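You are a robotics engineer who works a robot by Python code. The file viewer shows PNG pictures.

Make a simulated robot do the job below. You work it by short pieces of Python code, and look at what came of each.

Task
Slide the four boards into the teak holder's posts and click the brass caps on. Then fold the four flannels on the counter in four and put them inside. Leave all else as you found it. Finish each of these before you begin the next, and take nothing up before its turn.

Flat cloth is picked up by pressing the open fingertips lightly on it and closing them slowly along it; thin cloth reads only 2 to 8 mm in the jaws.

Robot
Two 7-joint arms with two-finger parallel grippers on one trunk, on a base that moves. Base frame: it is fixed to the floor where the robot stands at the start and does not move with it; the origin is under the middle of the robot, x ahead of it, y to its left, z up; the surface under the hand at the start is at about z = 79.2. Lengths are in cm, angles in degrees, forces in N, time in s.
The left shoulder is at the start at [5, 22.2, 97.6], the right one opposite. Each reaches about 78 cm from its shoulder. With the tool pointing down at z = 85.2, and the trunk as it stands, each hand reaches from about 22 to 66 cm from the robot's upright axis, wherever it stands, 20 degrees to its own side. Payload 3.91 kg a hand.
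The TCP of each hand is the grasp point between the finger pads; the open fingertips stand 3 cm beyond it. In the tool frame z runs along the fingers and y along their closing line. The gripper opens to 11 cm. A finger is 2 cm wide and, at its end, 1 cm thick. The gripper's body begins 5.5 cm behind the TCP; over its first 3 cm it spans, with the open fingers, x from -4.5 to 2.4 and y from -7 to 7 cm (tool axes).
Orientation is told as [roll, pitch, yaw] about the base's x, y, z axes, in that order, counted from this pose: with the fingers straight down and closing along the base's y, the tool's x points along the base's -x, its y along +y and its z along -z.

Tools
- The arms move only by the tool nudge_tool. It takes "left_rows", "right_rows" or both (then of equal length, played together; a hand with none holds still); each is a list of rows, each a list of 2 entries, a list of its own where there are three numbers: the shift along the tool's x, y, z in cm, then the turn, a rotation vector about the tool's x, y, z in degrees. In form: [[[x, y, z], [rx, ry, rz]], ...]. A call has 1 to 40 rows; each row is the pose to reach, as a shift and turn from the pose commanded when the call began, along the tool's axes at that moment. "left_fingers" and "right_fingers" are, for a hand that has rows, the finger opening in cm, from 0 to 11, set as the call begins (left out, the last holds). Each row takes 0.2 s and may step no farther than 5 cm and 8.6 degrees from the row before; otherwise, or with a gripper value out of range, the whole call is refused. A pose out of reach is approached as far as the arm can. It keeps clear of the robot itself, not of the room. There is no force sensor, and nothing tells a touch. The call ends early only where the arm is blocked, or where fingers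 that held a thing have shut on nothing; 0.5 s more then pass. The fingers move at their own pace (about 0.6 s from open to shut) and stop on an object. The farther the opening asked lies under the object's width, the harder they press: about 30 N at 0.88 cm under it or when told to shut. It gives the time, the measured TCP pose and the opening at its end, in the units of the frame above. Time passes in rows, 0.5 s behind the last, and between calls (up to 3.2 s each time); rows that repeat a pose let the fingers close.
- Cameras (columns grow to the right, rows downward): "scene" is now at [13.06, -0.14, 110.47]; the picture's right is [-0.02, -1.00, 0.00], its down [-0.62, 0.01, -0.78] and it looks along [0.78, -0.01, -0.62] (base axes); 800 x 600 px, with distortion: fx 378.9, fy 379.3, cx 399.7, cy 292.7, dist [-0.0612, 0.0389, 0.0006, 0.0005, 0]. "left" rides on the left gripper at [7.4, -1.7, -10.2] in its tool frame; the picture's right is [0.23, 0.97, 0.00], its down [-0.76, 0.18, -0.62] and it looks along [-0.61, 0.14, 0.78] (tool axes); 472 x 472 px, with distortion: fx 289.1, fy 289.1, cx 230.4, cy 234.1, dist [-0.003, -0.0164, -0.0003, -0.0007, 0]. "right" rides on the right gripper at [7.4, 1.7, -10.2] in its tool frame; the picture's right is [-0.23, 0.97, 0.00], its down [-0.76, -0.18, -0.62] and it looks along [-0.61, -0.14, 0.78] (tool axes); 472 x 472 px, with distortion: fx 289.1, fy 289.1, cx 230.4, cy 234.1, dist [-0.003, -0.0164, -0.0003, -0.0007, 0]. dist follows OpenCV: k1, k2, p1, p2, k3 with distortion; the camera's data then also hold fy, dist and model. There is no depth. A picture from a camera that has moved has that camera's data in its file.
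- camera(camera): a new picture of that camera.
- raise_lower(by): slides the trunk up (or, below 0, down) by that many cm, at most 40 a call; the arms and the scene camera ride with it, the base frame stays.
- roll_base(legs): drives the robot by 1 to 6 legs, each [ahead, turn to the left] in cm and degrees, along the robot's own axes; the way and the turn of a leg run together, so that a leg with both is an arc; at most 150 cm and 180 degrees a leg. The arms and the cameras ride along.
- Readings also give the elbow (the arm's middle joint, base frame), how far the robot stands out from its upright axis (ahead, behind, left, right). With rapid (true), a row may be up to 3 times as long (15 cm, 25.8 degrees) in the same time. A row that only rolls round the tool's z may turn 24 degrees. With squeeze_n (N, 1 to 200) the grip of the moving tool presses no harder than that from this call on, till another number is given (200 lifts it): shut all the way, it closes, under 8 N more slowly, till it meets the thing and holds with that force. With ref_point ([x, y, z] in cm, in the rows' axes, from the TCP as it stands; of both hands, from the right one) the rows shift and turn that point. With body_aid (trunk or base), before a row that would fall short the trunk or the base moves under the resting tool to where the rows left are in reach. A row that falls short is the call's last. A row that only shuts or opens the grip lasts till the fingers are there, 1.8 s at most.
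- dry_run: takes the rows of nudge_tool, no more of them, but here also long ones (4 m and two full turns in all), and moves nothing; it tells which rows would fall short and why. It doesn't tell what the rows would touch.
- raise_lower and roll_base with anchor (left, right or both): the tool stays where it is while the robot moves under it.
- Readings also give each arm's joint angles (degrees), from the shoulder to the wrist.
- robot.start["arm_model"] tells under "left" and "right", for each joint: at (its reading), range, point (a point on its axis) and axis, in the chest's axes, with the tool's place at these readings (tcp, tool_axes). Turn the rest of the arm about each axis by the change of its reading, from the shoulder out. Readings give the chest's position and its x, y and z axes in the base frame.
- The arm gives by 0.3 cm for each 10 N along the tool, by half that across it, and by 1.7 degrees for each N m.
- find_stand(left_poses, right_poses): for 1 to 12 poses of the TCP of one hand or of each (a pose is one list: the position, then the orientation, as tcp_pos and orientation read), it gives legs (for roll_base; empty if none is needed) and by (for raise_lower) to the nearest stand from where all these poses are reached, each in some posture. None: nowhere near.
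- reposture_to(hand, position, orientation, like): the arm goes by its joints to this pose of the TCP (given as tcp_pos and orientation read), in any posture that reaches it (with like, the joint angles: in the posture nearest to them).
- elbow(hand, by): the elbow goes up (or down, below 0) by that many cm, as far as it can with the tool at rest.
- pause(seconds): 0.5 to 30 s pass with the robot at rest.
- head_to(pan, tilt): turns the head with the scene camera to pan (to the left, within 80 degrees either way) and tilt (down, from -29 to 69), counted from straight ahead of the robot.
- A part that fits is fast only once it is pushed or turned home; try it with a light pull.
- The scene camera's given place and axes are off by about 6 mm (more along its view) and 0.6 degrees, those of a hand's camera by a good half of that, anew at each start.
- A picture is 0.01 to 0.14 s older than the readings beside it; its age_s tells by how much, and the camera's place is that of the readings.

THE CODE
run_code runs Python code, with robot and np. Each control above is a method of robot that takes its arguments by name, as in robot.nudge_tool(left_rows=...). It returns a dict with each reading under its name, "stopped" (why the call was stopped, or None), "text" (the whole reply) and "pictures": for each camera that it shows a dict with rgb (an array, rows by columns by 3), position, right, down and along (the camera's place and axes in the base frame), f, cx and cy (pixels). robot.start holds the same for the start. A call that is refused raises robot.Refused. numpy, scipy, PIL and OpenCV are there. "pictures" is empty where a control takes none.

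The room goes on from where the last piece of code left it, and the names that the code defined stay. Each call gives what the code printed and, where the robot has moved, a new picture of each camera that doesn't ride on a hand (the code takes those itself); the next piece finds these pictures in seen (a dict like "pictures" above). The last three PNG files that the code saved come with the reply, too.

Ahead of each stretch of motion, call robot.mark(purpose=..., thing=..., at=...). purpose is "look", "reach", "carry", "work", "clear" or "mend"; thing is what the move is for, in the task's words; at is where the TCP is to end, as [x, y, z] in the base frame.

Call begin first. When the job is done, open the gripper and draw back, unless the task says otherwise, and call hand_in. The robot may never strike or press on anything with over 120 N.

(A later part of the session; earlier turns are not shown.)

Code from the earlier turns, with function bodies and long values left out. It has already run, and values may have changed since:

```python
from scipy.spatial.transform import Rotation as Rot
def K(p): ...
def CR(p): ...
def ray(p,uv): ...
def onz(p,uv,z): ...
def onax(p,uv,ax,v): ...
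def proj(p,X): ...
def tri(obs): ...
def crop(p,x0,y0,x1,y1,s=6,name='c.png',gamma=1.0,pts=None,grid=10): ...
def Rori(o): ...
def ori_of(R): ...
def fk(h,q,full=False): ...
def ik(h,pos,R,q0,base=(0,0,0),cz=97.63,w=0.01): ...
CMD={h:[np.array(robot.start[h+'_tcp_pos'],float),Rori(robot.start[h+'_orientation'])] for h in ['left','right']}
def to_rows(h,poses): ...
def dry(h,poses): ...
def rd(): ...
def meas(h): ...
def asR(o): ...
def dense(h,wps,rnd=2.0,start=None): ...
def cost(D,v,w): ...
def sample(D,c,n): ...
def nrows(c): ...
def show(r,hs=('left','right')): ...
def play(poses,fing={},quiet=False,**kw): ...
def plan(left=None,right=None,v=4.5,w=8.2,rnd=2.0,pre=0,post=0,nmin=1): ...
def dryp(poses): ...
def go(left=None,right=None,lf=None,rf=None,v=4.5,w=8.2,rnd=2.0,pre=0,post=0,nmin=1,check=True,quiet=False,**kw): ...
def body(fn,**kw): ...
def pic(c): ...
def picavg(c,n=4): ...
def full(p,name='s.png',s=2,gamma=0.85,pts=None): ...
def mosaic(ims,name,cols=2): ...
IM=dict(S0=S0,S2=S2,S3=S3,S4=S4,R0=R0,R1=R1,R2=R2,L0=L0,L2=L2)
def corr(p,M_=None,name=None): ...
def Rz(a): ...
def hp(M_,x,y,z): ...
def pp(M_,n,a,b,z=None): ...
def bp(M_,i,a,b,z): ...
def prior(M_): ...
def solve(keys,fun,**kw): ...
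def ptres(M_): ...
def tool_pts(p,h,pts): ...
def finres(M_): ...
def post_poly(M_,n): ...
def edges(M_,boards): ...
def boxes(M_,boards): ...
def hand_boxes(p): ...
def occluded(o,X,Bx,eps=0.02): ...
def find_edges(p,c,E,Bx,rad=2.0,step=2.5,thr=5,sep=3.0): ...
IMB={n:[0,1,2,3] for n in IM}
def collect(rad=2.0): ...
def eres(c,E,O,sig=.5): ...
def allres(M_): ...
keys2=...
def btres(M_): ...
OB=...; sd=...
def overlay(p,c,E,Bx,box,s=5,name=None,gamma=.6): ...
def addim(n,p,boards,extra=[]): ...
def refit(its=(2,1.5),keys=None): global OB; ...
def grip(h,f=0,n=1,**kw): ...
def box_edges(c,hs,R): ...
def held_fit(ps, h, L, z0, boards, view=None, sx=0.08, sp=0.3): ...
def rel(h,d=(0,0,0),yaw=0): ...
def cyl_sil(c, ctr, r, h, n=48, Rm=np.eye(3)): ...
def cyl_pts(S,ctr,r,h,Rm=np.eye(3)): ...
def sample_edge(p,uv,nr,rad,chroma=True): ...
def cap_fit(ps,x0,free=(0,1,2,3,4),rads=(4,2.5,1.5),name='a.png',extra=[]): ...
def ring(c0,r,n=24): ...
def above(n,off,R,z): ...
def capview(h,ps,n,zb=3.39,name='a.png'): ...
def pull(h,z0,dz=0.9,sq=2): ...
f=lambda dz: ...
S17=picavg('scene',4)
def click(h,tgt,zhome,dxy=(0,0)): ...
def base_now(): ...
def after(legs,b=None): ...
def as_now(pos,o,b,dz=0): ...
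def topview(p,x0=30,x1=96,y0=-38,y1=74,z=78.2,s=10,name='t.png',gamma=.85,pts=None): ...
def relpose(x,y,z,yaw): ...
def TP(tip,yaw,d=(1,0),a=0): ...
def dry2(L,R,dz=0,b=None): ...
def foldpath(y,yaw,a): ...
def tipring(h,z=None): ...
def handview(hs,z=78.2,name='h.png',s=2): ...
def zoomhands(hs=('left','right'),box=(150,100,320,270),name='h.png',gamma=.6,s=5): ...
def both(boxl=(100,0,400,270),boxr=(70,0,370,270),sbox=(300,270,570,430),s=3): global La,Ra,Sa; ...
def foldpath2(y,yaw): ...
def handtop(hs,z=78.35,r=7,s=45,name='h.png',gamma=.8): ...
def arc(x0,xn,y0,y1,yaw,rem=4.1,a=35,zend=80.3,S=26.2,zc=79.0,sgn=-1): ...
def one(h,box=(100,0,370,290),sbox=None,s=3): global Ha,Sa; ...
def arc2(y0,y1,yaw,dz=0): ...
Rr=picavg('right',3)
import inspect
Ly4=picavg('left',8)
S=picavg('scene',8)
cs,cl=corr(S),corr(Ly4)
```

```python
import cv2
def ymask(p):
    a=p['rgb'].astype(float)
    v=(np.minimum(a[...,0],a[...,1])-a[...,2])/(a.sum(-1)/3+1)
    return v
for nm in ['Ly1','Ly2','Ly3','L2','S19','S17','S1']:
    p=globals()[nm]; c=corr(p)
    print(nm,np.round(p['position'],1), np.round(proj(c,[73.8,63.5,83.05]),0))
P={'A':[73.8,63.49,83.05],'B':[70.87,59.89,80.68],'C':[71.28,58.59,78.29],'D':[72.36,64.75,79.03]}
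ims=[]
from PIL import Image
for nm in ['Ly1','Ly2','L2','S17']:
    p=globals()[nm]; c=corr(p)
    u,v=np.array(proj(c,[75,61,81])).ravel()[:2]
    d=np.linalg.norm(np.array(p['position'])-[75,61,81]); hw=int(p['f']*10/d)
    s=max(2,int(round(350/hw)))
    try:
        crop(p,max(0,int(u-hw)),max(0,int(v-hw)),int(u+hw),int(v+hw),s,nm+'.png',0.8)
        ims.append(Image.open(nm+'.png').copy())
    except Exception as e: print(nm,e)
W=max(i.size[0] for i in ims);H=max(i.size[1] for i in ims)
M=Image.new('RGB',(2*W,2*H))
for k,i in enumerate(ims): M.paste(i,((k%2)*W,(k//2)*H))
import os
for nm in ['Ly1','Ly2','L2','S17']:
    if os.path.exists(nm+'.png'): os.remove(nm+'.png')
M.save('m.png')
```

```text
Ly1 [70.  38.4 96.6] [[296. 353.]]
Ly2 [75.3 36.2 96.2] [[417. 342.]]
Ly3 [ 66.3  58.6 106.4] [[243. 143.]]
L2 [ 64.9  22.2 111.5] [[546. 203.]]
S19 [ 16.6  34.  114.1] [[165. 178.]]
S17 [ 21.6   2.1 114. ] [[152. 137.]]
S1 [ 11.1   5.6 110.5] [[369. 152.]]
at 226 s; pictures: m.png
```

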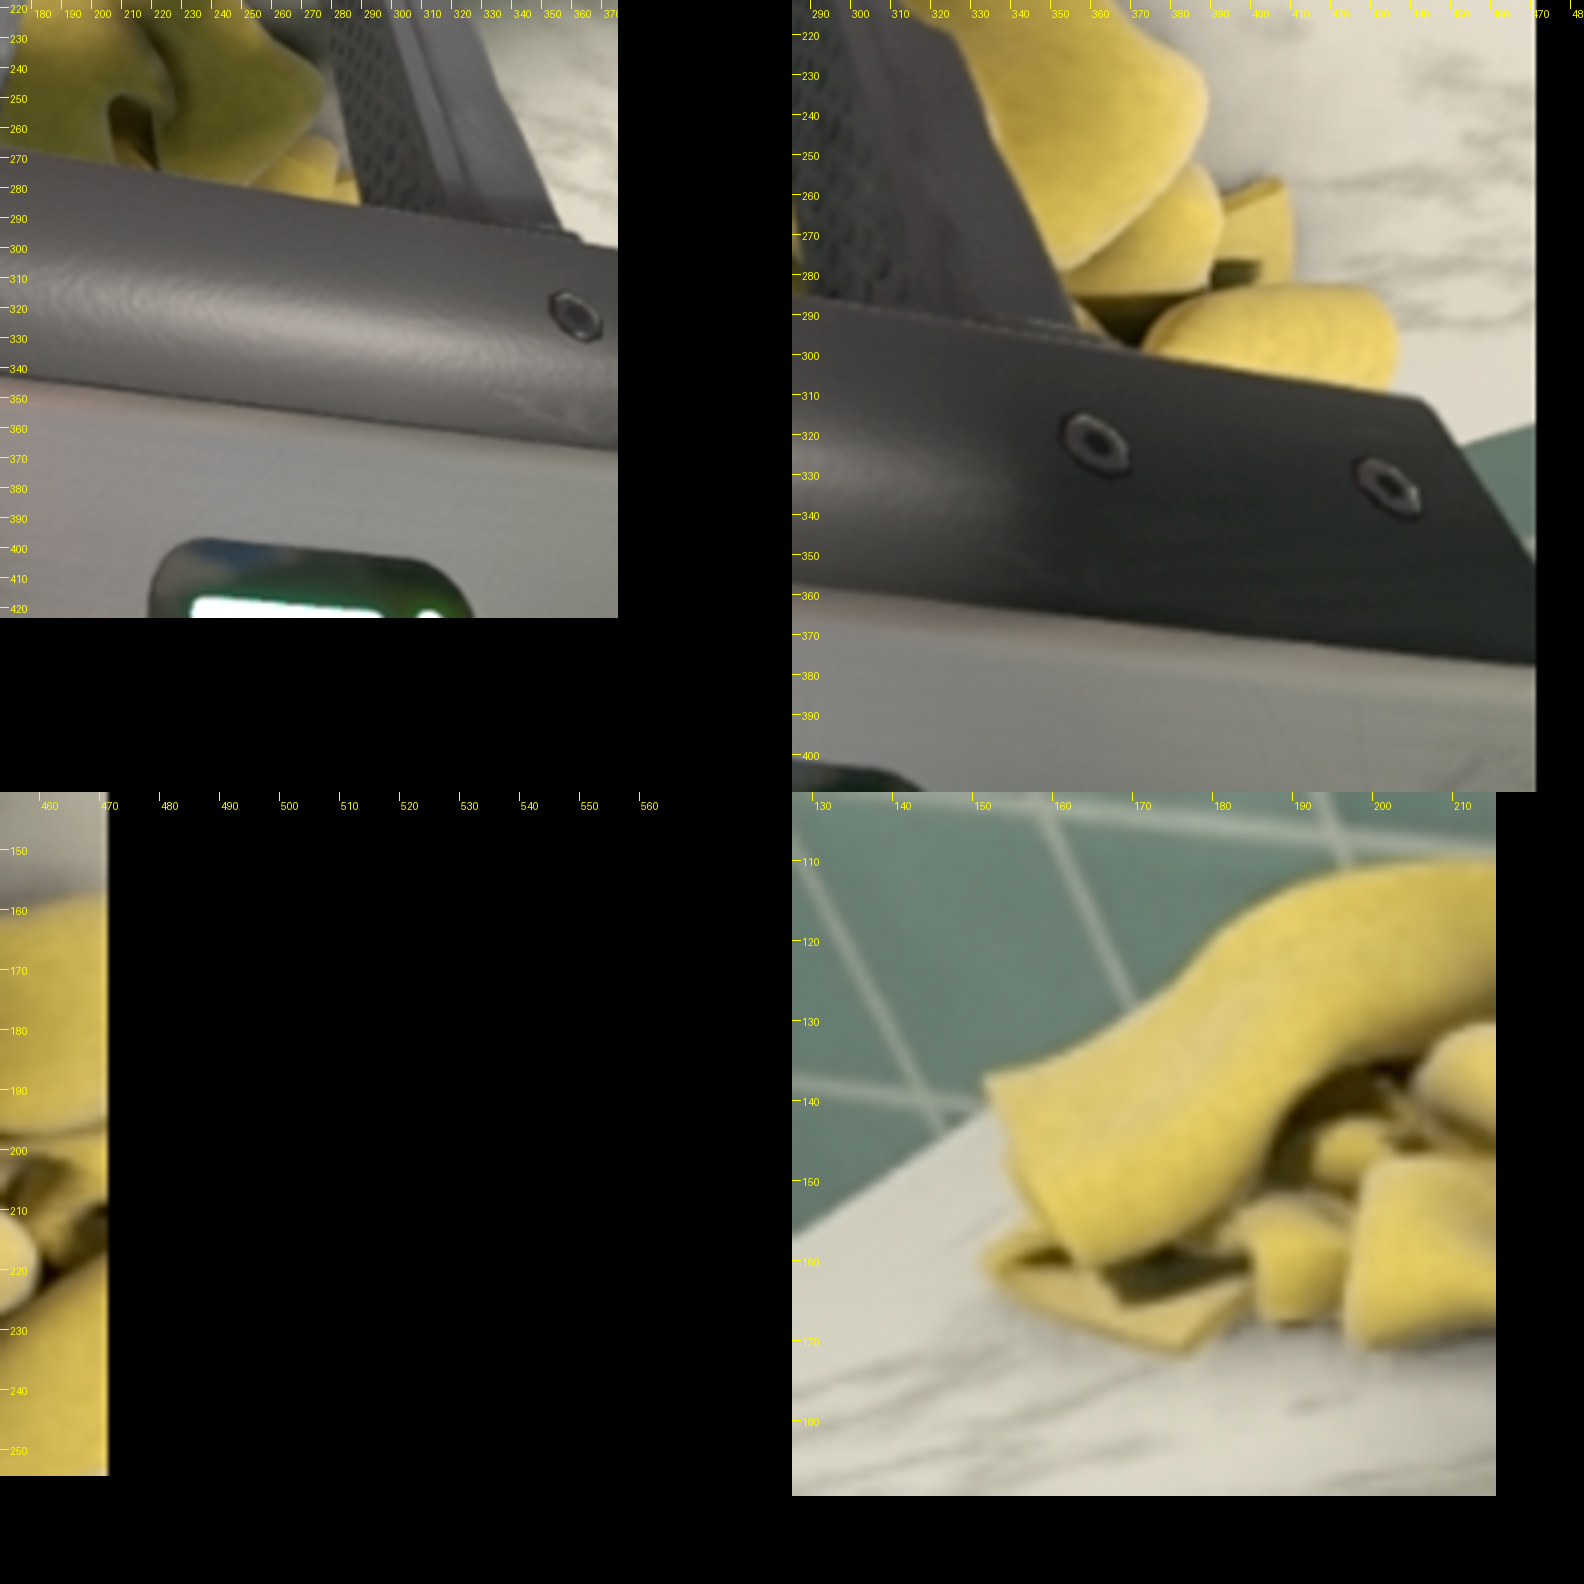

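```python
def ray(c,uv):
    p0=np.array(onz(c,uv,78.0)).ravel()[:3]; p1=np.array(onz(c,uv,90.0)).ravel()[:3]
    return p0,p1
def match(cA,uv,cB,poly):
    best=None
    poly=np.array(poly,float)
    pts=np.concatenate([np.linspace(poly[i],poly[i+1],40) for i in range(len(poly)-1)])
    for z in np.arange(78,89,0.05):
        X=np.array(onz(cA,uv,z)).ravel()[:3]
        q=np.array(proj(cB,X)).ravel()[:2]
        d=np.linalg.norm(pts-q,axis=1).min()
        if best is None or d<best[0]: best=(d,X)
    return best
c17=corr(S17)
p17=[(151.5,137),(160,135),(168,130),(175,125.5),(180,119),(188,113.5),(198,110.5),(215,109.5)]
pS=[(176,270.5),(182,266),(188,260),(196,251),(200,243),(206,235),(215,226),(228,218),(248,215.5)]
for uv in [(243,143),(232,149),(222,155),(212,161),(200,166),(189,171),(142,194),(122,206)]:
    a=match(cl,uv,c17,p17); b=match(cl,uv,cs,pS)
    print(uv,np.round(a[1],1),round(a[0],1),np.round(b[1],1),round(b[0],1))
print(tri([(cs,(176,270.5)),(cl,(243,143)),(c17,(151.5,137))]))
print(tri([(cs,(216.5,300)),(cl,(207,71)),(c17,(177,171.5))]))
print(CMD, base_now())
```

```text
Traceback (most recent call last):
  File "code94", line 14, in <module>
    c17=corr(S17)
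  File "code12", line 10, in corr
    c=p['cam']; d=np.array([M_[f'{c}{k}'] for k in range(6)])
                            ~~^^^^^^^^^^^
TypeError: 'Image' object is not subscriptable
at 226 s; pictures: none, as the robot has not moved
```

```python
import dis,types
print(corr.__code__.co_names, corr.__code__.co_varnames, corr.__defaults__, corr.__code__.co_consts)
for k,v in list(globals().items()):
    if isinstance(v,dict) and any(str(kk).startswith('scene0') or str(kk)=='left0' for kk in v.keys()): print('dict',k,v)
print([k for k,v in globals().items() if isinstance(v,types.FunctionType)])
print({k:(np.round(v,3) if k!='rgb' and not isinstance(v,str) else '') for k,v in cs.items() if k not in('rgb',)})
dis.dis(corr)
```

```text
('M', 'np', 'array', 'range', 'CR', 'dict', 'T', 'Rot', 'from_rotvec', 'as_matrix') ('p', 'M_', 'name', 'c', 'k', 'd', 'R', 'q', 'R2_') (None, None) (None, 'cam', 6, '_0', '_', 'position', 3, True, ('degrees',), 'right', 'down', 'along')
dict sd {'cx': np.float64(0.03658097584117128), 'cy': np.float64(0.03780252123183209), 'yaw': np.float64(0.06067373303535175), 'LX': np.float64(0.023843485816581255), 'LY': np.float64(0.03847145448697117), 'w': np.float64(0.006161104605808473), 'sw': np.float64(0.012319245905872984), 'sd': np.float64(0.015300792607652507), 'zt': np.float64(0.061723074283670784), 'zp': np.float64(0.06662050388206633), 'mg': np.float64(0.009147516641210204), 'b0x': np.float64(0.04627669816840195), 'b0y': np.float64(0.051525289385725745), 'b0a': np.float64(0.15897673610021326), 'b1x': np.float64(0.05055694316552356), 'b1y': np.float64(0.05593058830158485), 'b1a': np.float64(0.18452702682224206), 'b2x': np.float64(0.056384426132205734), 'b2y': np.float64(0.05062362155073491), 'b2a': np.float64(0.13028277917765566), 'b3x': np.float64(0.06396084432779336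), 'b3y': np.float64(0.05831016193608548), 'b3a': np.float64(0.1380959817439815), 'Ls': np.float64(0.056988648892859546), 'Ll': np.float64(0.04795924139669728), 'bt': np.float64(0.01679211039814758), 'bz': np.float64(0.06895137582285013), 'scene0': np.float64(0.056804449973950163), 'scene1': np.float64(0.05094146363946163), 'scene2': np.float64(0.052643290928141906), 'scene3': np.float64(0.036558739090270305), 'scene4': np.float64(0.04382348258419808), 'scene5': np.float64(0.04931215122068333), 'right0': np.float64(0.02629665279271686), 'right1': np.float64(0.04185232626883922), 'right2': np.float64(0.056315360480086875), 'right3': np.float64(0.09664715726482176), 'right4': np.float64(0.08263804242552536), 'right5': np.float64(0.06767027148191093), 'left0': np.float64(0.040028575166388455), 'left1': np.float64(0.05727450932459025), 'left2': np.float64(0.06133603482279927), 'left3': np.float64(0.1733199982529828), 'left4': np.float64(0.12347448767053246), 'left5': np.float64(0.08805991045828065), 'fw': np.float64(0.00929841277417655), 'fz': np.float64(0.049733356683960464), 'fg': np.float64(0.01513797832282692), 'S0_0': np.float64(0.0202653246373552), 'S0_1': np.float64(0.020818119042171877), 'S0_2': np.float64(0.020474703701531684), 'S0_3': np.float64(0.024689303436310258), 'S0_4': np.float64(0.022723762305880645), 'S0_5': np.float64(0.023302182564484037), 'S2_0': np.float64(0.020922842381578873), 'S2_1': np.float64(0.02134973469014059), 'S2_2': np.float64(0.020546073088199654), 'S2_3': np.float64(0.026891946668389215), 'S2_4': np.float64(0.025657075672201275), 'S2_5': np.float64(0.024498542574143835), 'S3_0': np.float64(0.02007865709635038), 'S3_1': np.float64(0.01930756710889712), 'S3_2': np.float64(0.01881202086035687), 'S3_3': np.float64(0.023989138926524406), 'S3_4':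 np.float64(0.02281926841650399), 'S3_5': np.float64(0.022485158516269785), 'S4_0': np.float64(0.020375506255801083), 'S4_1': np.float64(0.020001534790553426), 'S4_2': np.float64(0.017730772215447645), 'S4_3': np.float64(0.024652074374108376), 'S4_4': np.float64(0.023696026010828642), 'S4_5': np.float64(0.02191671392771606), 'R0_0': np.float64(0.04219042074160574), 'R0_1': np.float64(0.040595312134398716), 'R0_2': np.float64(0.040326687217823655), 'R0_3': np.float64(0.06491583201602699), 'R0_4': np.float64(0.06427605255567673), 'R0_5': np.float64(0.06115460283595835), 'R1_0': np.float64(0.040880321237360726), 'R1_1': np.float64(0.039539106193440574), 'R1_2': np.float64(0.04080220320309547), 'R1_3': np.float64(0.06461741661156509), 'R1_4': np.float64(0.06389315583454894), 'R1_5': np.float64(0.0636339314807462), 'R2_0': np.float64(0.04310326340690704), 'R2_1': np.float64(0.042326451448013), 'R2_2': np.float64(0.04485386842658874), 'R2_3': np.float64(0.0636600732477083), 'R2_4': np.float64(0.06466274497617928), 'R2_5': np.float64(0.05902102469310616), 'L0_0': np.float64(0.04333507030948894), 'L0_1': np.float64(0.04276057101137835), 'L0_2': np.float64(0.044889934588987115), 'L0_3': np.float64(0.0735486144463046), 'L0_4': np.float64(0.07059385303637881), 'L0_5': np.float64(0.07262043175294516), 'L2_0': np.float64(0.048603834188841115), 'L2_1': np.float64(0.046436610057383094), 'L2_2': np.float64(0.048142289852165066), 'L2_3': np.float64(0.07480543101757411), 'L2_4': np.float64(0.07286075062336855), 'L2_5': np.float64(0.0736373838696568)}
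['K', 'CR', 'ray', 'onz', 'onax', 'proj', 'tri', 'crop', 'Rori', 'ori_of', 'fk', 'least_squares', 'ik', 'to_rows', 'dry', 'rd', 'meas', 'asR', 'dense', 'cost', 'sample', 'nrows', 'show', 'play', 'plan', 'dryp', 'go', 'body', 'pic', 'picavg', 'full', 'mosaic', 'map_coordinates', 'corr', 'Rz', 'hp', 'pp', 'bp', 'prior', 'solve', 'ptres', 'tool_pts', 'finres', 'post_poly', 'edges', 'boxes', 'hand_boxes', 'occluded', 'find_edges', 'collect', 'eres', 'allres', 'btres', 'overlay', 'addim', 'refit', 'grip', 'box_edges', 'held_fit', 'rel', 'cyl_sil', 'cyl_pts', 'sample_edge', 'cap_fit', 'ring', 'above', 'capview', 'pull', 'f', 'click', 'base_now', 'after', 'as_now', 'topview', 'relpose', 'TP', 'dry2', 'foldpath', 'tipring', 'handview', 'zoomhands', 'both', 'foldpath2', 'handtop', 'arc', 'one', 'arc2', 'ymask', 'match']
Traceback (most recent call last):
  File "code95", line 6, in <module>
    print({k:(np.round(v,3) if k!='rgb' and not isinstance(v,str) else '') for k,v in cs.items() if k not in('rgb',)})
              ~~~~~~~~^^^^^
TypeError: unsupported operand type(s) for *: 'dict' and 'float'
at 226 s; pictures: none, as the robot has not moved
```

```python
import builtins
def allnames(co):
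    s=set(i.argval for i in dis.get_instructions(co) if i.opname in('LOAD_GLOBAL','LOAD_NAME'))
    for c_ in co.co_consts:
        if isinstance(c_,types.CodeType): s|=allnames(c_)
    return s
G_=globals()
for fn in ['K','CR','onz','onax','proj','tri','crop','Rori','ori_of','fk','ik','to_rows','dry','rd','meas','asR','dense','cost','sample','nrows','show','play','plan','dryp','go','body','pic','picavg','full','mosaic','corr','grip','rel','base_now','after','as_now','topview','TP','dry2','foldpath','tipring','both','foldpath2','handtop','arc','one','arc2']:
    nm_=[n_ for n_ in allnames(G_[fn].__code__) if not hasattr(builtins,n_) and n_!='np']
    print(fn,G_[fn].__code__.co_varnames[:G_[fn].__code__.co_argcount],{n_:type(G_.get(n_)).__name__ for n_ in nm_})
for fn in ['onz','K','CR','corr']:
    print('-----',fn); print(' '.join(f"{i.opname.replace('LOAD_','L').replace('STORE_','S')}:{i.argrepr}" for i in dis.get_instructions(G_[fn])))
print([ (k_,type(v_).__name__) for k_,v_ in cs.items()])
print([k_ for k_,v_ in G_.items() if isinstance(v_,dict) and 'position' in v_ and 'rgb' in v_])
```

```text
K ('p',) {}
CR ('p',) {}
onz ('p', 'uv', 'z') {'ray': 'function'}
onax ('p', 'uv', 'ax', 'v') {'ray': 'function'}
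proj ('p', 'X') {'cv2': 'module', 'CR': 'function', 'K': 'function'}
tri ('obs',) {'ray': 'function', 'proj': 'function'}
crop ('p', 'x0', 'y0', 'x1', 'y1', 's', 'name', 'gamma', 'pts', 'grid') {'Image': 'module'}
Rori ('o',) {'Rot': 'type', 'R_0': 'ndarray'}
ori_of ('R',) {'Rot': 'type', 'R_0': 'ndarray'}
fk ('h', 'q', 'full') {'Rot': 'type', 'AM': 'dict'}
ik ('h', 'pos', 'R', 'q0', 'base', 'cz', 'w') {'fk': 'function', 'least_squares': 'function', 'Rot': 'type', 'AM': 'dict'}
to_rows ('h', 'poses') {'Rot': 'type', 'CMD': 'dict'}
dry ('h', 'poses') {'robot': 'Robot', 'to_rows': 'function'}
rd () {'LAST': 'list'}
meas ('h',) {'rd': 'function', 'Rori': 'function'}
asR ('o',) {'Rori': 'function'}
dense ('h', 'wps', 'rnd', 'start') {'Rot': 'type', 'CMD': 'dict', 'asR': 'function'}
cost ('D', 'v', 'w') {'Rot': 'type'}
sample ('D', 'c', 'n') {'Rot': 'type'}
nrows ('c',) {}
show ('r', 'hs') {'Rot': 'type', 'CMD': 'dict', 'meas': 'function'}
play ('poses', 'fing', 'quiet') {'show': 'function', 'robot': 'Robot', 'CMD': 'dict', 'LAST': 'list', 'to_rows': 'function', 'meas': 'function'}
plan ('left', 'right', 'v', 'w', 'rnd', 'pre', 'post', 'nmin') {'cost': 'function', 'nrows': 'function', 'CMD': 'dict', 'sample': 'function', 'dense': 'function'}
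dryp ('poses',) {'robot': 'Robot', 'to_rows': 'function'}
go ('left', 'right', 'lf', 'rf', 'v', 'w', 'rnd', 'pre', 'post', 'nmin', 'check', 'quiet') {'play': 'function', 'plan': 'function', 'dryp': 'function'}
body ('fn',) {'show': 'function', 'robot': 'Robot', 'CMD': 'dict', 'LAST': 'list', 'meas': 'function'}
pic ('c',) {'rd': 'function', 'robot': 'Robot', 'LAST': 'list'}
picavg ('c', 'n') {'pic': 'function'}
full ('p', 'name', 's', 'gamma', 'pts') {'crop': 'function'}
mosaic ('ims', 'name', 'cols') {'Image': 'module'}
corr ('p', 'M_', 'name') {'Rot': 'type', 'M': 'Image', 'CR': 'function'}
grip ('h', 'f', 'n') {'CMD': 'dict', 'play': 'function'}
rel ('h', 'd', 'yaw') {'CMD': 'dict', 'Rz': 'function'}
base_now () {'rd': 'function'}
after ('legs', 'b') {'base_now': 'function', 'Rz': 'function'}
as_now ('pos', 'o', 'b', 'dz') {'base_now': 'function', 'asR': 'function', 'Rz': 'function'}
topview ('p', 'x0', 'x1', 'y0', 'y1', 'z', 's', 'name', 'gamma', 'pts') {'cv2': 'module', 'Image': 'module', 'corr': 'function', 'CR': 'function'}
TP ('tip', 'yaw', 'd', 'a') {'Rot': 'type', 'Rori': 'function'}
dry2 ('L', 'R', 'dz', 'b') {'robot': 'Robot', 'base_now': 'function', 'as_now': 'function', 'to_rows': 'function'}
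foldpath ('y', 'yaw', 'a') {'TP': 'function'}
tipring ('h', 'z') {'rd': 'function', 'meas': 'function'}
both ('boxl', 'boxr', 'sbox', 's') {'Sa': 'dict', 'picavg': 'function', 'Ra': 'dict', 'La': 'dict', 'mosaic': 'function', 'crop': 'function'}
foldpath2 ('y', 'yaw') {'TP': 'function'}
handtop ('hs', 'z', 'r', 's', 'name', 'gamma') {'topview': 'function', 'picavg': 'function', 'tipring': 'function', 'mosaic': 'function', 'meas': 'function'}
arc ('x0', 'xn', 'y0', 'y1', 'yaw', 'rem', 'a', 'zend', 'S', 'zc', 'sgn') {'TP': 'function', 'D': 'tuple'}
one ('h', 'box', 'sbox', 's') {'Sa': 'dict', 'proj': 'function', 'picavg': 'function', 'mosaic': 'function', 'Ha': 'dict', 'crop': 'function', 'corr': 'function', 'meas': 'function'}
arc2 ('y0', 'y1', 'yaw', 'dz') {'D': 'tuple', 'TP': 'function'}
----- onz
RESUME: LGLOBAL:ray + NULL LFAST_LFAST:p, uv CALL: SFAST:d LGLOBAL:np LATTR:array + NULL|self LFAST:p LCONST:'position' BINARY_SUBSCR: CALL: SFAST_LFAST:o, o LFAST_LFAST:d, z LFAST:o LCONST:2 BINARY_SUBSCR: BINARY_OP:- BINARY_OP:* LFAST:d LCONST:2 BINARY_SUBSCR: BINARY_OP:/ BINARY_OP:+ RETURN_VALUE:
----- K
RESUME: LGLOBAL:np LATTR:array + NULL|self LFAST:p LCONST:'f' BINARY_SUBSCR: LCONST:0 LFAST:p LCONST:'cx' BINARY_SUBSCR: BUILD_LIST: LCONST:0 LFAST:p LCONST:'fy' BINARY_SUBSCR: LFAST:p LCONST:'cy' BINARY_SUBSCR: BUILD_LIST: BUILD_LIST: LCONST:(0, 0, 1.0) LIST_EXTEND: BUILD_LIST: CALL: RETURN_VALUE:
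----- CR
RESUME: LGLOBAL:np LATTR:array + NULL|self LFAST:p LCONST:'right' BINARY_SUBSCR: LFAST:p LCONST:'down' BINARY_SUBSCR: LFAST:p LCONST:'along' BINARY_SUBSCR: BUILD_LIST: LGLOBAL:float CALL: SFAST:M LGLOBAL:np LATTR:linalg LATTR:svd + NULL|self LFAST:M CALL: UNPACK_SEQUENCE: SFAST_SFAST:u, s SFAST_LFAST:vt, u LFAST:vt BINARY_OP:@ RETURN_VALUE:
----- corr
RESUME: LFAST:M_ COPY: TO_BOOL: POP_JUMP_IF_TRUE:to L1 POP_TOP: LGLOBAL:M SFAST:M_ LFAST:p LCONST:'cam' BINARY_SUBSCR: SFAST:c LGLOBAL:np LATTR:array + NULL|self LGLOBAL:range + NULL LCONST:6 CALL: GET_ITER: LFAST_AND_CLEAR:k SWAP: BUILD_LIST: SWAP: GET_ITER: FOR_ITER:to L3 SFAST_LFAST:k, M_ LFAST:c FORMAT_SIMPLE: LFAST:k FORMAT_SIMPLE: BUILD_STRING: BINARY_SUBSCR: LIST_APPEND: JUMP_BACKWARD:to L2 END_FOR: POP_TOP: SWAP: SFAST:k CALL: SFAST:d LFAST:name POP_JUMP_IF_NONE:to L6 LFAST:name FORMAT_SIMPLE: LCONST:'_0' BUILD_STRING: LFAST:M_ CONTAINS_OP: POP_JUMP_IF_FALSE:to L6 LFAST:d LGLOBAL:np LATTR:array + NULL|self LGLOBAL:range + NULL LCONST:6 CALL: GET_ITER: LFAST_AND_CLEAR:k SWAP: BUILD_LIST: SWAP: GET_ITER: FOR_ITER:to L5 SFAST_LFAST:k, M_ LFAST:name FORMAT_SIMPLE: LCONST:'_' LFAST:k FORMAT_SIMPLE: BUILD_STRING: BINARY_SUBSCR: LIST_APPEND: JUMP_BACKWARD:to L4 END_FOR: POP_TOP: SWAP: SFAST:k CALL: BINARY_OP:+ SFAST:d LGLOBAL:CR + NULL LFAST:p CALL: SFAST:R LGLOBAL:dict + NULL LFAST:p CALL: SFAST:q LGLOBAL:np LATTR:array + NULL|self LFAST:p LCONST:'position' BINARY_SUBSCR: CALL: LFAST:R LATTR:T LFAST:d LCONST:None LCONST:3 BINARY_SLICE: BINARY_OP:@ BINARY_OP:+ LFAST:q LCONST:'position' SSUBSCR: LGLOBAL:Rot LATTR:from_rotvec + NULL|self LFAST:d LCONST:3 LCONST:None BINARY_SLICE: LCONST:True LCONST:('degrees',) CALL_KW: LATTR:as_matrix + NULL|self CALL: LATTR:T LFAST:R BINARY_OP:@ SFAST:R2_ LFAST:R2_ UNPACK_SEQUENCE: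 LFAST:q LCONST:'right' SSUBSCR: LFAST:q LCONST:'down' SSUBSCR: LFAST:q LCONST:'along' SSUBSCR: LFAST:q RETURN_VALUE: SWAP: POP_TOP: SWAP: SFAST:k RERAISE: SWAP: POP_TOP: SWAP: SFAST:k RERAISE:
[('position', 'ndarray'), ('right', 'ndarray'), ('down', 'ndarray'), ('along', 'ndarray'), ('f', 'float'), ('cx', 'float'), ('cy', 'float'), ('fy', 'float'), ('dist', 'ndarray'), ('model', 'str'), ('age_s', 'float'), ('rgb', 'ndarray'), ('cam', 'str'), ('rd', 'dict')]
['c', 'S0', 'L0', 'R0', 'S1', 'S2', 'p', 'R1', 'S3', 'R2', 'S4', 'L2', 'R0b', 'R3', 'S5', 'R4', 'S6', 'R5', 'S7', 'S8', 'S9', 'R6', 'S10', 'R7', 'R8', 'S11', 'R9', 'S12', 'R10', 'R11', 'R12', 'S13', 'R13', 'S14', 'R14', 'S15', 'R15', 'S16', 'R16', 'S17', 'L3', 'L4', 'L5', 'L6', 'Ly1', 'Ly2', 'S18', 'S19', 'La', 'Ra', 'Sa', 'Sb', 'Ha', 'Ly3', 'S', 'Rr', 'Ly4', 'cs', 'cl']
at 226 s; pictures: none, as the robot has not moved
```

```python
def ray(p,uv):
    n=cv2.undistortPoints(np.array([[uv]],float),K(p),np.array(p['dist'],float)).ravel()
    d=CR(p).T@np.array([n[0],n[1],1.0]); return d/np.linalg.norm(d)
def getd(p,q):
    R=CR(p); R2=CR(q)
    t=R@(np.array(q['position'])-np.array(p['position']))
    rv=Rot.from_matrix((R2@R.T).T).as_rotvec(degrees=True)
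    return np.r_[t,rv]
ds_=getd(S,cs); dl_=getd(Ly4,cl); print(ds_,dl_)
print(tri([(cs,(176,270.5)),(cl,(243,143))]))
n_=len(sd); print(n_)
for k_,v_ in list(G_.items()):
    if isinstance(v_,np.ndarray) and v_.ndim==1 and v_.size>30 and v_.size<200: print('arr',k_,v_.shape)
    if hasattr(v_,'x') and hasattr(v_,'cost'): print('res',k_,v_.x.shape)
    if isinstance(v_,(list,tuple)) and len(v_)>0 and any(isinstance(e,dict) and 'right0' in e for e in v_): print('list',k_)
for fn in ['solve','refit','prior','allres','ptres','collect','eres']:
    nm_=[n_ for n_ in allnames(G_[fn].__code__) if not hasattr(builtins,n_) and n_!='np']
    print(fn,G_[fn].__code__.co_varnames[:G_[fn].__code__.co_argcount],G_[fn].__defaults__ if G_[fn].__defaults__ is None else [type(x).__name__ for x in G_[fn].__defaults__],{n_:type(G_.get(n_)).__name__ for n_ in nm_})
print([(k_,type(v_).__name__) for k_,v_ in G_.items() if isinstance(v_,(dict,list)) and not (isinstance(v_,dict) and 'rgb' in v_)])
```

```text
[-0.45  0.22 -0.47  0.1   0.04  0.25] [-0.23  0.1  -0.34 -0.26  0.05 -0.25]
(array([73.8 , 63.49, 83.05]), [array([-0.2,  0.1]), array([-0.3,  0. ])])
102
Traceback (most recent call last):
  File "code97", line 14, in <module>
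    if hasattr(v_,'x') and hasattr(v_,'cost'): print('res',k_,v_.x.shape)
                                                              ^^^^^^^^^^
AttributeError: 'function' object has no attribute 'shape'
at 226 s; pictures: none, as the robot has not moved
```

```python
for k_,v_ in list(G_.items()):
    if isinstance(v_,np.ndarray) and v_.ndim==1 and v_.size>30 and v_.size<200: print('arr',k_,v_.shape)
    if isinstance(v_,dict) and 'x' in v_ and 'cost' in v_: print('res',k_,v_['x'].shape)
    if isinstance(v_,(list,tuple)) and len(v_)>0 and any(isinstance(e,dict) and 'right0' in e for e in v_): print('list',k_)
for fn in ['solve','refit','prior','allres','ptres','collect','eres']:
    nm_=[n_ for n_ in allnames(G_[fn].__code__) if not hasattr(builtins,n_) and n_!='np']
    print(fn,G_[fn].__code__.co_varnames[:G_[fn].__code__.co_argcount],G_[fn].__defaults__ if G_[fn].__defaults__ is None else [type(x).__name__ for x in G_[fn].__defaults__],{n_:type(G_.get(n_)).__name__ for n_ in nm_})
print([(k_,type(v_).__name__) for k_,v_ in G_.items() if isinstance(v_,(dict,list)) and not (isinstance(v_,dict) and 'rgb' in v_)])
```

```text
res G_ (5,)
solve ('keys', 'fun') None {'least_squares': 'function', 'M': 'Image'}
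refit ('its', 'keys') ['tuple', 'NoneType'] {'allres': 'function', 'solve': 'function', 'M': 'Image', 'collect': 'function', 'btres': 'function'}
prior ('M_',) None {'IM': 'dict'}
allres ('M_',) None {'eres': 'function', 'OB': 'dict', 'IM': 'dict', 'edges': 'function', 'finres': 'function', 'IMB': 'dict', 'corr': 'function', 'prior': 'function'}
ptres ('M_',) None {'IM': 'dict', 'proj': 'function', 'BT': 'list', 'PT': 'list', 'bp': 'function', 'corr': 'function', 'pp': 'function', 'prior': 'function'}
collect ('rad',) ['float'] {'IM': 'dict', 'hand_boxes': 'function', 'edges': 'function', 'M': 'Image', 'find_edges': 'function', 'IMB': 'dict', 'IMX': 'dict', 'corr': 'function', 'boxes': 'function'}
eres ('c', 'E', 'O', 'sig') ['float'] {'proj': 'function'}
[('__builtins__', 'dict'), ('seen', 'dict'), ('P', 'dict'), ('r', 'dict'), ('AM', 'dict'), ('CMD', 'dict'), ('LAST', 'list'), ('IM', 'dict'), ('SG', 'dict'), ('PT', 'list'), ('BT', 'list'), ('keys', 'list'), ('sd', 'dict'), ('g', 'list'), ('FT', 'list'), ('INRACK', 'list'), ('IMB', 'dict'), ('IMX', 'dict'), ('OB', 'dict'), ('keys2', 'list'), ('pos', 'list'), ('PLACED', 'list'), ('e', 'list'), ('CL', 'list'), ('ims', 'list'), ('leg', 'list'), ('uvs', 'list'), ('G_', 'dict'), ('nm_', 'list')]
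at 226 s; pictures: none, as the robot has not moved
```

```python
def dump(fn):
    def one_(co):
        out=[]
        for i in dis.get_instructions(co):
            if i.opname in('RESUME','COPY','SWAP','POP_TOP','END_FOR','GET_ITER','NOP','RERAISE','JUMP_BACKWARD','LOAD_FAST_AND_CLEAR'): continue
            if i.opname=='BINARY_SUBSCR': out.append('[]')
            elif i.opname.startswith('STORE'): out.append('->'+i.argrepr+';')
            elif i.argrepr: out.append(i.argrepr.replace(' + NULL|self','').replace(' + NULL',''))
            else: out.append(i.opname[:7].lower()+str(i.arg or ''))
        return ' '.join(out)
    print('-----',fn); print(one_(G_[fn].__code__))
for fn in ['prior','hp','pp','post_poly','edges','finres','tool_pts','solve','allres']: dump(fn)
print(keys2[:50]); print(list(IM.keys()),list(OB.keys()),IMB)
```

```text
----- prior
build_l ->r; (('scene', 0.5, 0.45), ('right', 0.25, 0.25), ('left', 0.25, 0.25)) to L6 unpack_3 ->c, s; ->a; r range 3 call1 build_l to L3 ->k, M_; c format_ k format_ build_s2 [] s / list_ap2 ->k; range 3 6 call2 build_l to L5 ->k, M_; c format_ k format_ build_s2 [] a / list_ap2 ->k; + += ->r; IM to L15 ->n; n format_ '_0' build_s2 M_ contain to L8 IM n [] 'cam' [] 'scene' bool(==) to L9 (0.025, 0.03) to L10 (0.05, 0.08) unpack_2 ->s, a; r range 3 call1 build_l to L12 ->k, M_; n format_ '_' k format_ build_s3 [] s / list_ap2 ->k; range 3 6 call2 build_l to L14 ->k, M_; n format_ '_' k format_ build_s3 [] a / list_ap2 ->k; + += ->r; r return_ ->k; ->k; ->k; ->k;
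----- hp
Rz M_ 'yaw' [] call1 np array x, y 0 build_l3 call1 @ np array M_ 'cx' [] M_ 'cy' [] z build_l3 call1 + return_
----- pp
SG n [] unpack_2 ->sx, sy; hp M_, sx M_ 'LX' [] * 2 / a + sy, M_ 'LY' [] * 2 / b + z to L1 M_ 'zt' [] call4 return_ z call4 return_
----- post_poly
SG n [] unpack_2 ->sx, sy; M_ 'w' [] 2 / ->h, M_; 'sw' [] 2 / ->s, h; M_ 'sd' [] - ->d; h, h build_t2 h, h unary_n build_t2 s, h unary_n build_t2 s, d unary_n build_t2 s unary_n d unary_n build_t2 s unary_n h unary_n build_t2 h unary_n h unary_n build_t2 h unary_n s unary_n build_t2 d unary_n s unary_n build_t2 d unary_n s build_t2 h unary_n s build_t2 h unary_n h build_t2 build_l12 ->P_; P_ build_l to L2 unpack_2 ->a, b; sx, a * sy, b * build_t2 list_ap2 ->b; ->a; return_ ->b; ->a;
----- edges
build_l ->E; SG to L6 ->n; post_poly M_, n call2 ->Q; SG n [] unpack_2 ->sx, sy; Rz M_ 'yaw' [] call1 ->Rh; np array Q build_l to L3 unpack_2 ->a, b; sx, M_ 'LX' [] * 2 / a + sy, M_ 'LY' [] * 2 / b + 0 build_l3 list_ap2 ->b; ->a; call1 Rh T @ M_ 'cx' [] M_ 'cy' [] 0 build_l3 + ->xy; xy 0 0 M_ 'zt' [] build_l3 + ->T, xy; 0 0 M_ 'zp' [] build_l3 + ->B; range 12 call1 to L5 ->k, E; append T, k [] T, k 1 + 12 % [] build_t2 call1 E append T, k [] B, k [] build_t2 call1 M_ 'LX' [] 2 / M_ 'w' [] 2 / + M_ 'mg' [] + ->X, M_; 'LY' [] 2 / M_ 'w' [] 2 / + M_ 'mg' [] + ->Y; X, Y build_t2 X, Y unary_n build_t2 X unary_n Y unary_n build_t2 X unary_n Y build_t2 build_l4 ->C4; range 4 call1 to L8 ->k, E; append hp M_ build_l1 C4 k [] list_ex1 M_ 'zp' [] list_ap1 INTRINSIC_LIST_TO_TUPLE call_fu hp M_ build_l1 C4 k 1 + 4 % [] list_ex1 M_ 'zp' [] list_ap1 INTRINSIC_LIST_TO_TUPLE call_fu build_t2 call1 boards to L16 ->i; build_l ((1, 1), (1, -1), (-1, -1), (-1, 1)) list_ex1 ->c; c build_l to L11 ->x; bp M_ i build_l2 x list_ex1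 1 list_ap1 INTRINSIC_LIST_TO_TUPLE call_fu list_ap2 ->T; ->x; c build_l to L13 ->x; bp M_ i build_l2 x list_ex1 0 list_ap1 INTRINSIC_LIST_TO_TUPLE call_fu list_ap2 ->B; ->x; range 4 call1 to L15 ->k, E; append T, k [] T, k 1 + 4 % [] build_t2 call1 E append T, k [] B, k [] build_t2 call1 np array E call1 return_ ->b; ->a; ->x; ->x;
----- finres
build_l ->r; FT to L4 unpack_7 ->im, h; ->g, a; ->b, u; ->v; IM im [] ->p, r; list proj corr p, M_ call2 tool_pts p, h a, M_ 'fw' [] * b, g 2 / M_ 'fg' [] + * M_ 'fz' [] build_l3 build_l1 call3 call2 0 [] u, v build_t2 - p 'cam' [] 'scene' bool(!=) to L2 0.5 to L3 1.0 / call1 += ->r; r, M_ 'fw' [] 0.95 - 0.1 / M_ 'fz' [] 3 - 0.06 / M_ 'fg' [] 0.1 / build_l3 + return_
----- tool_pts
'rd' p contain to L1 p 'rd' [] to L2 robot start ->r; np array r, h '_tcp_pos' + [] call1 ->P_; Rori r, h '_orientation' + [] call1 ->R; np array pts build_l to L4 ->x, P_; R np array x float call2 @ + list_ap2 ->x; call1 return_ ->x;
----- solve
keys fun fun keys build_t2 <code object f at 0x7fa354cd76d0, file "code12", line 45> make_fu closure ->f; least_squares f keys build_l to L2 ->k; M k [] list_ap2 ->k; build_t2 'diff_step' None build_m1 kw dict_me1 call_fu1 ->s; M update zip keys s x build_l to L4 ->v; float v call1 list_ap2 ->v; call2 call1 np sqrt np diag np linalg inv s jac T s jac @ call1 call1 call1 ->sd; s dict zip keys sd call2 call1 build_t2 return_ ->k; ->v; push_ex Exception check_e to L6 np zeros len keys call1 call1 ->sd; pop_exc to L5 pop_exc
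----- allres
build_l ->r; build_m ->Ec; OB items call to L4 unpack_2 ->n, O; O to L2 tuple IMB n [] call1 ->k; k, Ec contain1 to L3 edges M_ IMB n [] call2 Ec, k ->; r list eres corr IM n [] M_, n call3 Ec, k [] O call3 0.7 * call1 += ->r; np array r finres M_ call1 + prior M_ call1 + call1 return_
['cx', 'cy', 'yaw', 'LX', 'LY', 'w', 'sw', 'sd', 'zt', 'zp', 'mg', 'b0x', 'b0y', 'b0a', 'b1x', 'b1y', 'b1a', 'b2x', 'b2y', 'b2a', 'b3x', 'b3y', 'b3a', 'Ls', 'Ll', 'bt', 'bz', 'scene0', 'scene1', 'scene2', 'scene3', 'scene4', 'scene5', 'right0', 'right1', 'right2', 'right3', 'right4', 'right5', 'left0', 'left1', 'left2', 'left3', 'left4', 'left5', 'fw', 'fz', 'fg', 'S0_0', 'S0_1']
['S0', 'S2', 'S3', 'S4', 'R0', 'R1', 'R2', 'L0', 'L2', 'R3', 'S5'] ['S0', 'S2', 'S3', 'S4', 'R0', 'R1', 'R2', 'L0', 'L2', 'R3', 'S5'] {'S0': [0, 1, 2, 3], 'S2': [0, 1, 2, 3], 'S3': [0, 1, 2, 3], 'S4': [0, 1, 2, 3], 'R0': [0, 1, 2, 3], 'R1': [0, 1, 2, 3], 'R2': [0, 1, 2, 3], 'L0': [0, 1, 2, 3], 'L2': [0, 1, 2, 3], 'R3': [0, 1, 2, 3], 'S5': [0, 1, 2, 3]}
at 226 s; pictures: none, as the robot has not moved
```

```python
dump('bp')
M={k_:0.0 for k_ in sd}
M.update(cx=49.09,cy=-13.54,yaw=0,LX=21,LY=34.95,w=3,sw=0.9,sd=0.8,zt=86.55,zp=79.2,mg=0.5,Ls=19,Ll=33,bt=0.7,bz=85,fw=0.95,fz=3,fg=0)
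for i,(x_,y_) in enumerate([(76,-15)]*4): M[f'b{i}x']=x_; M[f'b{i}y']=y_
for k in range(6): M[f'scene{k}']=float(ds_[k]); M[f'left{k}']=float(dl_[k])
print(np.sqrt(np.mean(allres(M)**2)))
```

```text
----- bp
i 2 bool(<) to L1 M_ 'Ls' [] to L2 M_ 'Ll' [] ->L; Rz M_ 'b' i format_ 'a' build_s3 [] call1 np array a, M_ 'bt' [] * 2 / b, L * 2 / 0 build_l3 call1 @ np array M_ 'b' i format_ 'x' build_s3 [] M_ 'b' i format_ 'y' build_s3 [] z to_bool to L3 M_ 'bz' [] build_l3 call1 + return_ M_ 'bz0' [] build_l3 call1 + return_
Traceback (most recent call last):
  File "code100", line 6, in <module>
    print(np.sqrt(np.mean(allres(M)**2)))
                          ~~~~~~^^^
  File "code14", line 100, in allres
    if k not in Ec: Ec[k]=edges(M_,IMB[n])
                          ~~~~~^^^^^^^^^^^
  File "code14", line 30, in edges
    T=[bp(M_,i,*x,1) for x in c];B=[bp(M_,i,*x,0) for x in c]
                                    ~~^^^^^^^^^^^
  File "code12", line 22, in bp
    return Rz(M_[f'b{i}a'])@np.array([a*M_['bt']/2,b*L/2,0])+np.array([M_[f'b{i}x'],M_[f'b{i}y'],M_['bz'] if z else M_['bz0']])
                                                                                                                    ~~^^^^^^^
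KeyError: 'bz0'
at 226 s; pictures: none, as the robot has not moved
```

```python
M['bz0']=78.5
for i in range(4): M[f'b{i}x']=70+3*i; M[f'b{i}y']=-13; M[f'b{i}a']=0
geo=[k_ for k_ in keys2 if k_[0]=='b' or k_ in('Ls','Ll','cx','cy','yaw','LX','LY','w','sw','sd','zt','zp','mg')]
out=solve(geo,allres); print(np.sqrt(np.mean(allres(M)**2)),{k_:round(M[k_],2) for k_ in geo})
out=solve(keys2,allres); print(np.sqrt(np.mean(allres(M)**2)),{k_:round(M[k_],2) for k_ in keys2[:48]})
```

```text
0.49662052095573006 {'cx': 49.13, 'cy': -13.55, 'yaw': 0.11, 'LX': 21.01, 'LY': 35.0, 'w': 2.98, 'sw': 0.93, 'sd': 0.78, 'zt': 86.52, 'zp': 79.02, 'mg': 0.39, 'b0x': 70.7, 'b0y': -14.95, 'b0a': 0.01, 'b1x': 74.68, 'b1y': -14.94, 'b1a': 0.23, 'b2x': 78.67, 'b2y': -15.5, 'b2a': 0.28, 'b3x': 82.61, 'b3y': -15.49, 'b3a': 0.48, 'Ls': 20.36, 'Ll': 33.3, 'bt': 0.72, 'bz': 85.73}
0.3248971506688404 {'cx': 49.1, 'cy': -13.54, 'yaw': 0.07, 'LX': 21.01, 'LY': 34.97, 'w': 2.97, 'sw': 0.94, 'sd': 0.78, 'zt': 86.55, 'zp': 79.07, 'mg': 0.38, 'b0x': 70.65, 'b0y': -15.28, 'b0a': 0.11, 'b1x': 74.66, 'b1y': -15.28, 'b1a': 0.11, 'b2x': 78.67, 'b2y': -15.49, 'b2a': 0.12, 'b3x': 82.63, 'b3y': -15.48, 'b3a': 0.28, 'Ls': 19.75, 'Ll': 33.3, 'bt': 0.74, 'bz': 85.78, 'scene0': -0.45, 'scene1': 0.23, 'scene2': -0.49, 'scene3': 0.09, 'scene4': 0.03, 'scene5': 0.25, 'right0': -0.05, 'right1': 0.02, 'right2': -0.21, 'right3': -0.22, 'right4': -0.05, 'right5': -0.02, 'left0': -0.24, 'left1': 0.1, 'left2': -0.34, 'left3': -0.25, 'left4': 0.05, 'left5': -0.25, 'fw': 0.95, 'fz': 3.01, 'fg': 0.09}
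at 226 s; pictures: none, as the robot has not moved
```

```python
MSAVE=dict(M)
c17=corr(S17)
p17=[(151.5,137),(160,135),(168,130),(175,125.5),(180,119),(188,113.5),(198,110.5),(215,109.5)]
pS=[(176,270.5),(182,266),(188,260),(196,251),(200,243),(206,235),(215,226),(228,218),(248,215.5)]
for uv in [(243,143),(232,149),(222,155),(212,161),(200,166),(189,171),(142,194),(122,206)]:
    a_=match(cl,uv,c17,p17); b_=match(cl,uv,cs,pS)
    print(uv,np.round(a_[1],1),round(a_[0],1),np.round(b_[1],1),round(b_[0],1))
print(tri([(cs,(176,270.5)),(cl,(243,143)),(c17,(151.5,137))]))
print(tri([(cs,(216.5,300)),(cl,(207,71)),(c17,(177,171.5))]))
# second layer rim
for uv in [(243,137),(244,128),(240,116),(234,102),(238,150),(230,155)]:
    b_=match(cl,uv,cs,[(202,293),(194,290),(186,285),(180,280),(179,277),(181,274)])
    print(uv,np.round(b_[1],1),round(b_[0],1))
```

```text
(243, 143) [73.8 63.5 83.1] 0.1 [73.8 63.5 83. ] 0.3
(232, 149) [74.7 63.  83. ] 0.1 [74.7 63.  82.9] 0.0
(222, 155) [75.5 62.4 83.1] 0.1 [75.6 62.5 82.9] 0.1
(212, 161) [76.3 61.9 83.4] 0.1 [76.5 62.  83. ] 0.0
(200, 166) [77.1 61.2 83.7] 0.1 [77.2 61.2 83.4] 0.1
(189, 171) [77.7 60.5 84.2] 0.1 [77.7 60.5 84.2] 0.1
(142, 194) [81.  57.7 85.5] 0.2 [80.9 57.7 85.6] 0.1
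(122, 206) [83.5 56.5 84.8] 0.2 [83.4 56.5 85. ] 0.1
(array([73.75, 63.48, 83.12]), [array([-0.4, -0. ]), array([-0.1, -0.3]), array([0.2, 0. ])])
(array([71.28, 58.61, 78.24]), [array([0.1, 0.2]), array([ 0.3, -0. ]), array([ 0.2, -0.2])])
(243, 137) [74.2 63.8 80.3] 0.0
(244, 128) [73.1 63.2 81.6] 0.0
(240, 116) [72.5 62.5 81.2] 0.0
(234, 102) [71.8 61.6 80.8] 0.1
(238, 150) [75.2 63.9 80.9] 0.2
(230, 155) [76.1 63.6 80.6] 5.4
at 226 s; pictures: none, as the robot has not moved
```

```python
dl=(-0.98,-0.21)
robot.mark(purpose='reach',thing='yellow flannel',at=[73.3,62.0,84.7])
tipA=np.array([74.05,62.2,81.8])
pA,RA=TP(tipA,12,dl,15)
print(dry('left',[(pA,RA)])['text'][:200] if isinstance(dry('left',[(pA,RA)]),dict) else dry('left',[(pA,RA)]))
r=go(left=[(pA-RA[:,2]*2.5,RA)],lf=3.8,v=3)
Ha=picavg('left',3); Sa=picavg('scene',3)
ch=corr(Ha)
pts=[[73.75,63.48,83.12],[70.87,59.89,80.68],[71.28,58.6,78.25]]
print(np.round(proj(ch,pts),1))
full(Ha,'l.png')
crop(Sa,130,170,310,320,6,'s.png',0.8)
```

```text
every row is in reach
left pos [72.58 61.86 87.32] ori [-0.3, -14.8, 12.5] gap 3.76 err [-0.08 -0.04  0.21] [-0.35  0.13  0.42] q [90.5, 44.1, -101.2, 84.1, -100.7, 70.2, -124.6] elb [44.8, 77.5, 111.0]
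t 226.7 stopped None chest [17.07, 35.97, 111.21]
[[255.2 185.5]
 [222.6  93. ]
 [202.6  67.8]]
at 227 s; pictures: scene, l.png, s.png
```

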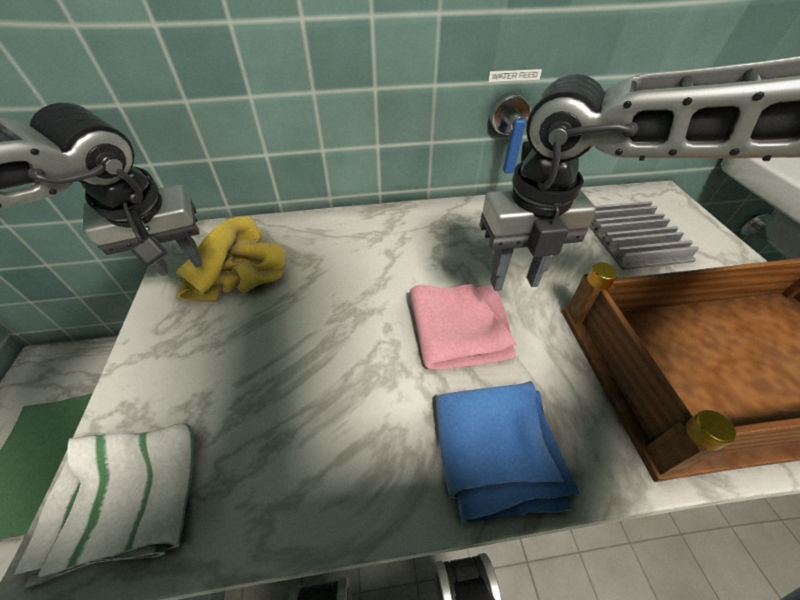

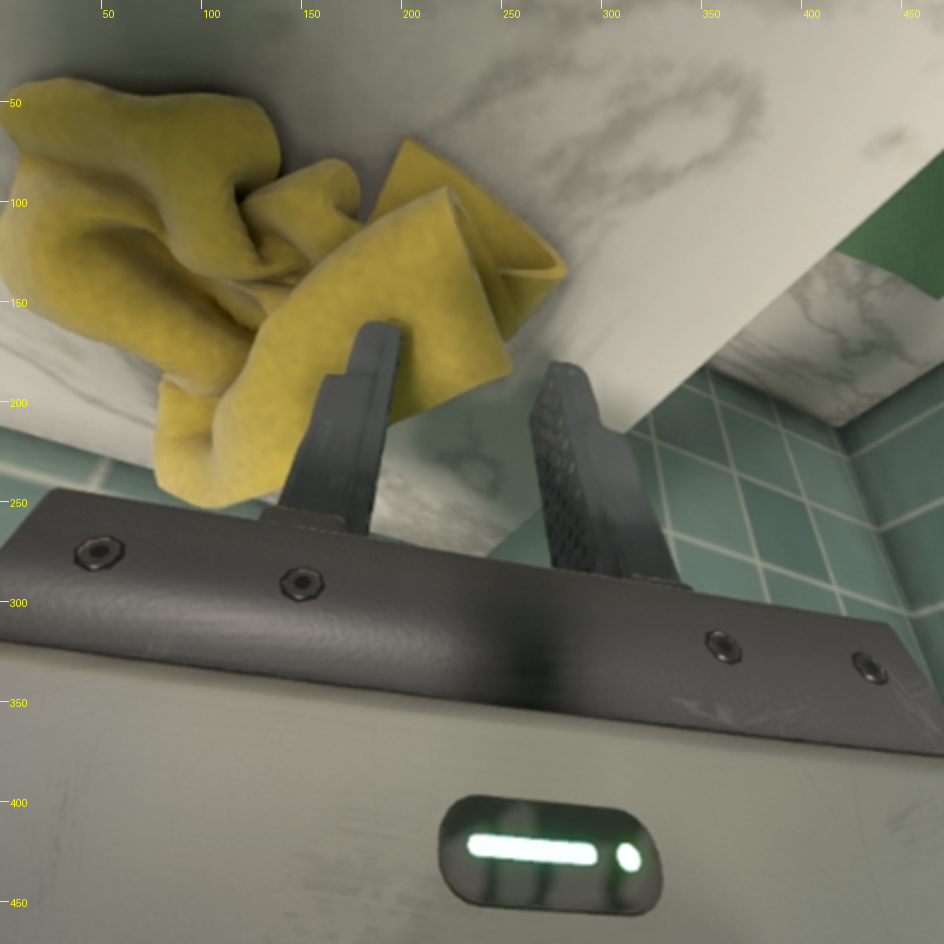

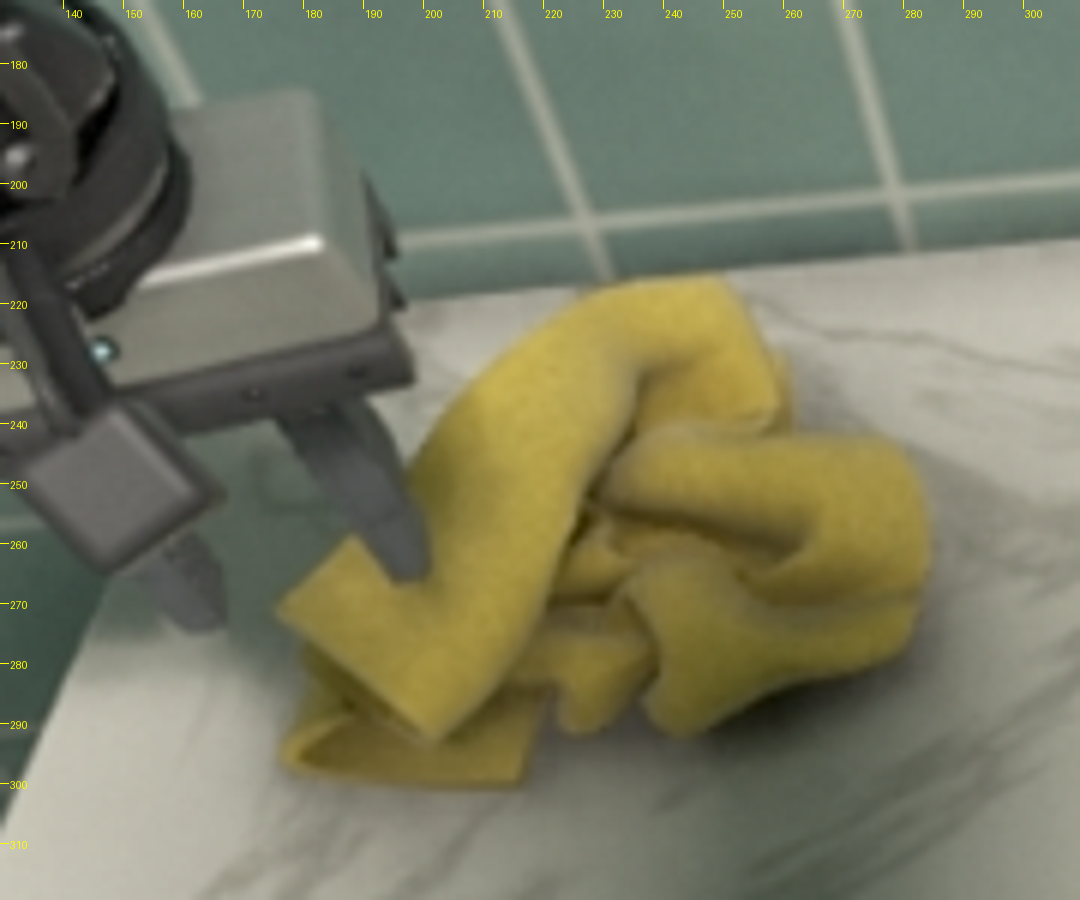

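```python
r=go(left=[(pA+RA[:,2]*0.25,RA)],v=2)
Ha=picavg('left',3); Sa=picavg('scene',3)
crop(Ha,130,50,340,260,5,'l.png',0.8)
crop(Sa,130,200,310,320,6,'s.png',0.8)
```

```text
left pos [73.25 62.03 84.65] ori [-0.3, -14.7, 12.4] gap 3.76 err [-0.1  -0.02  0.19] [-0.37  0.23  0.32] q [87.5, 42.5, -101.8, 80.7, -101.8, 67.2, -125.5] elb [45.3, 76.9, 109.8]
t 227.5 stopped None chest [17.08, 35.98, 111.21]
at 227 s; pictures: scene, l.png, s.png
```

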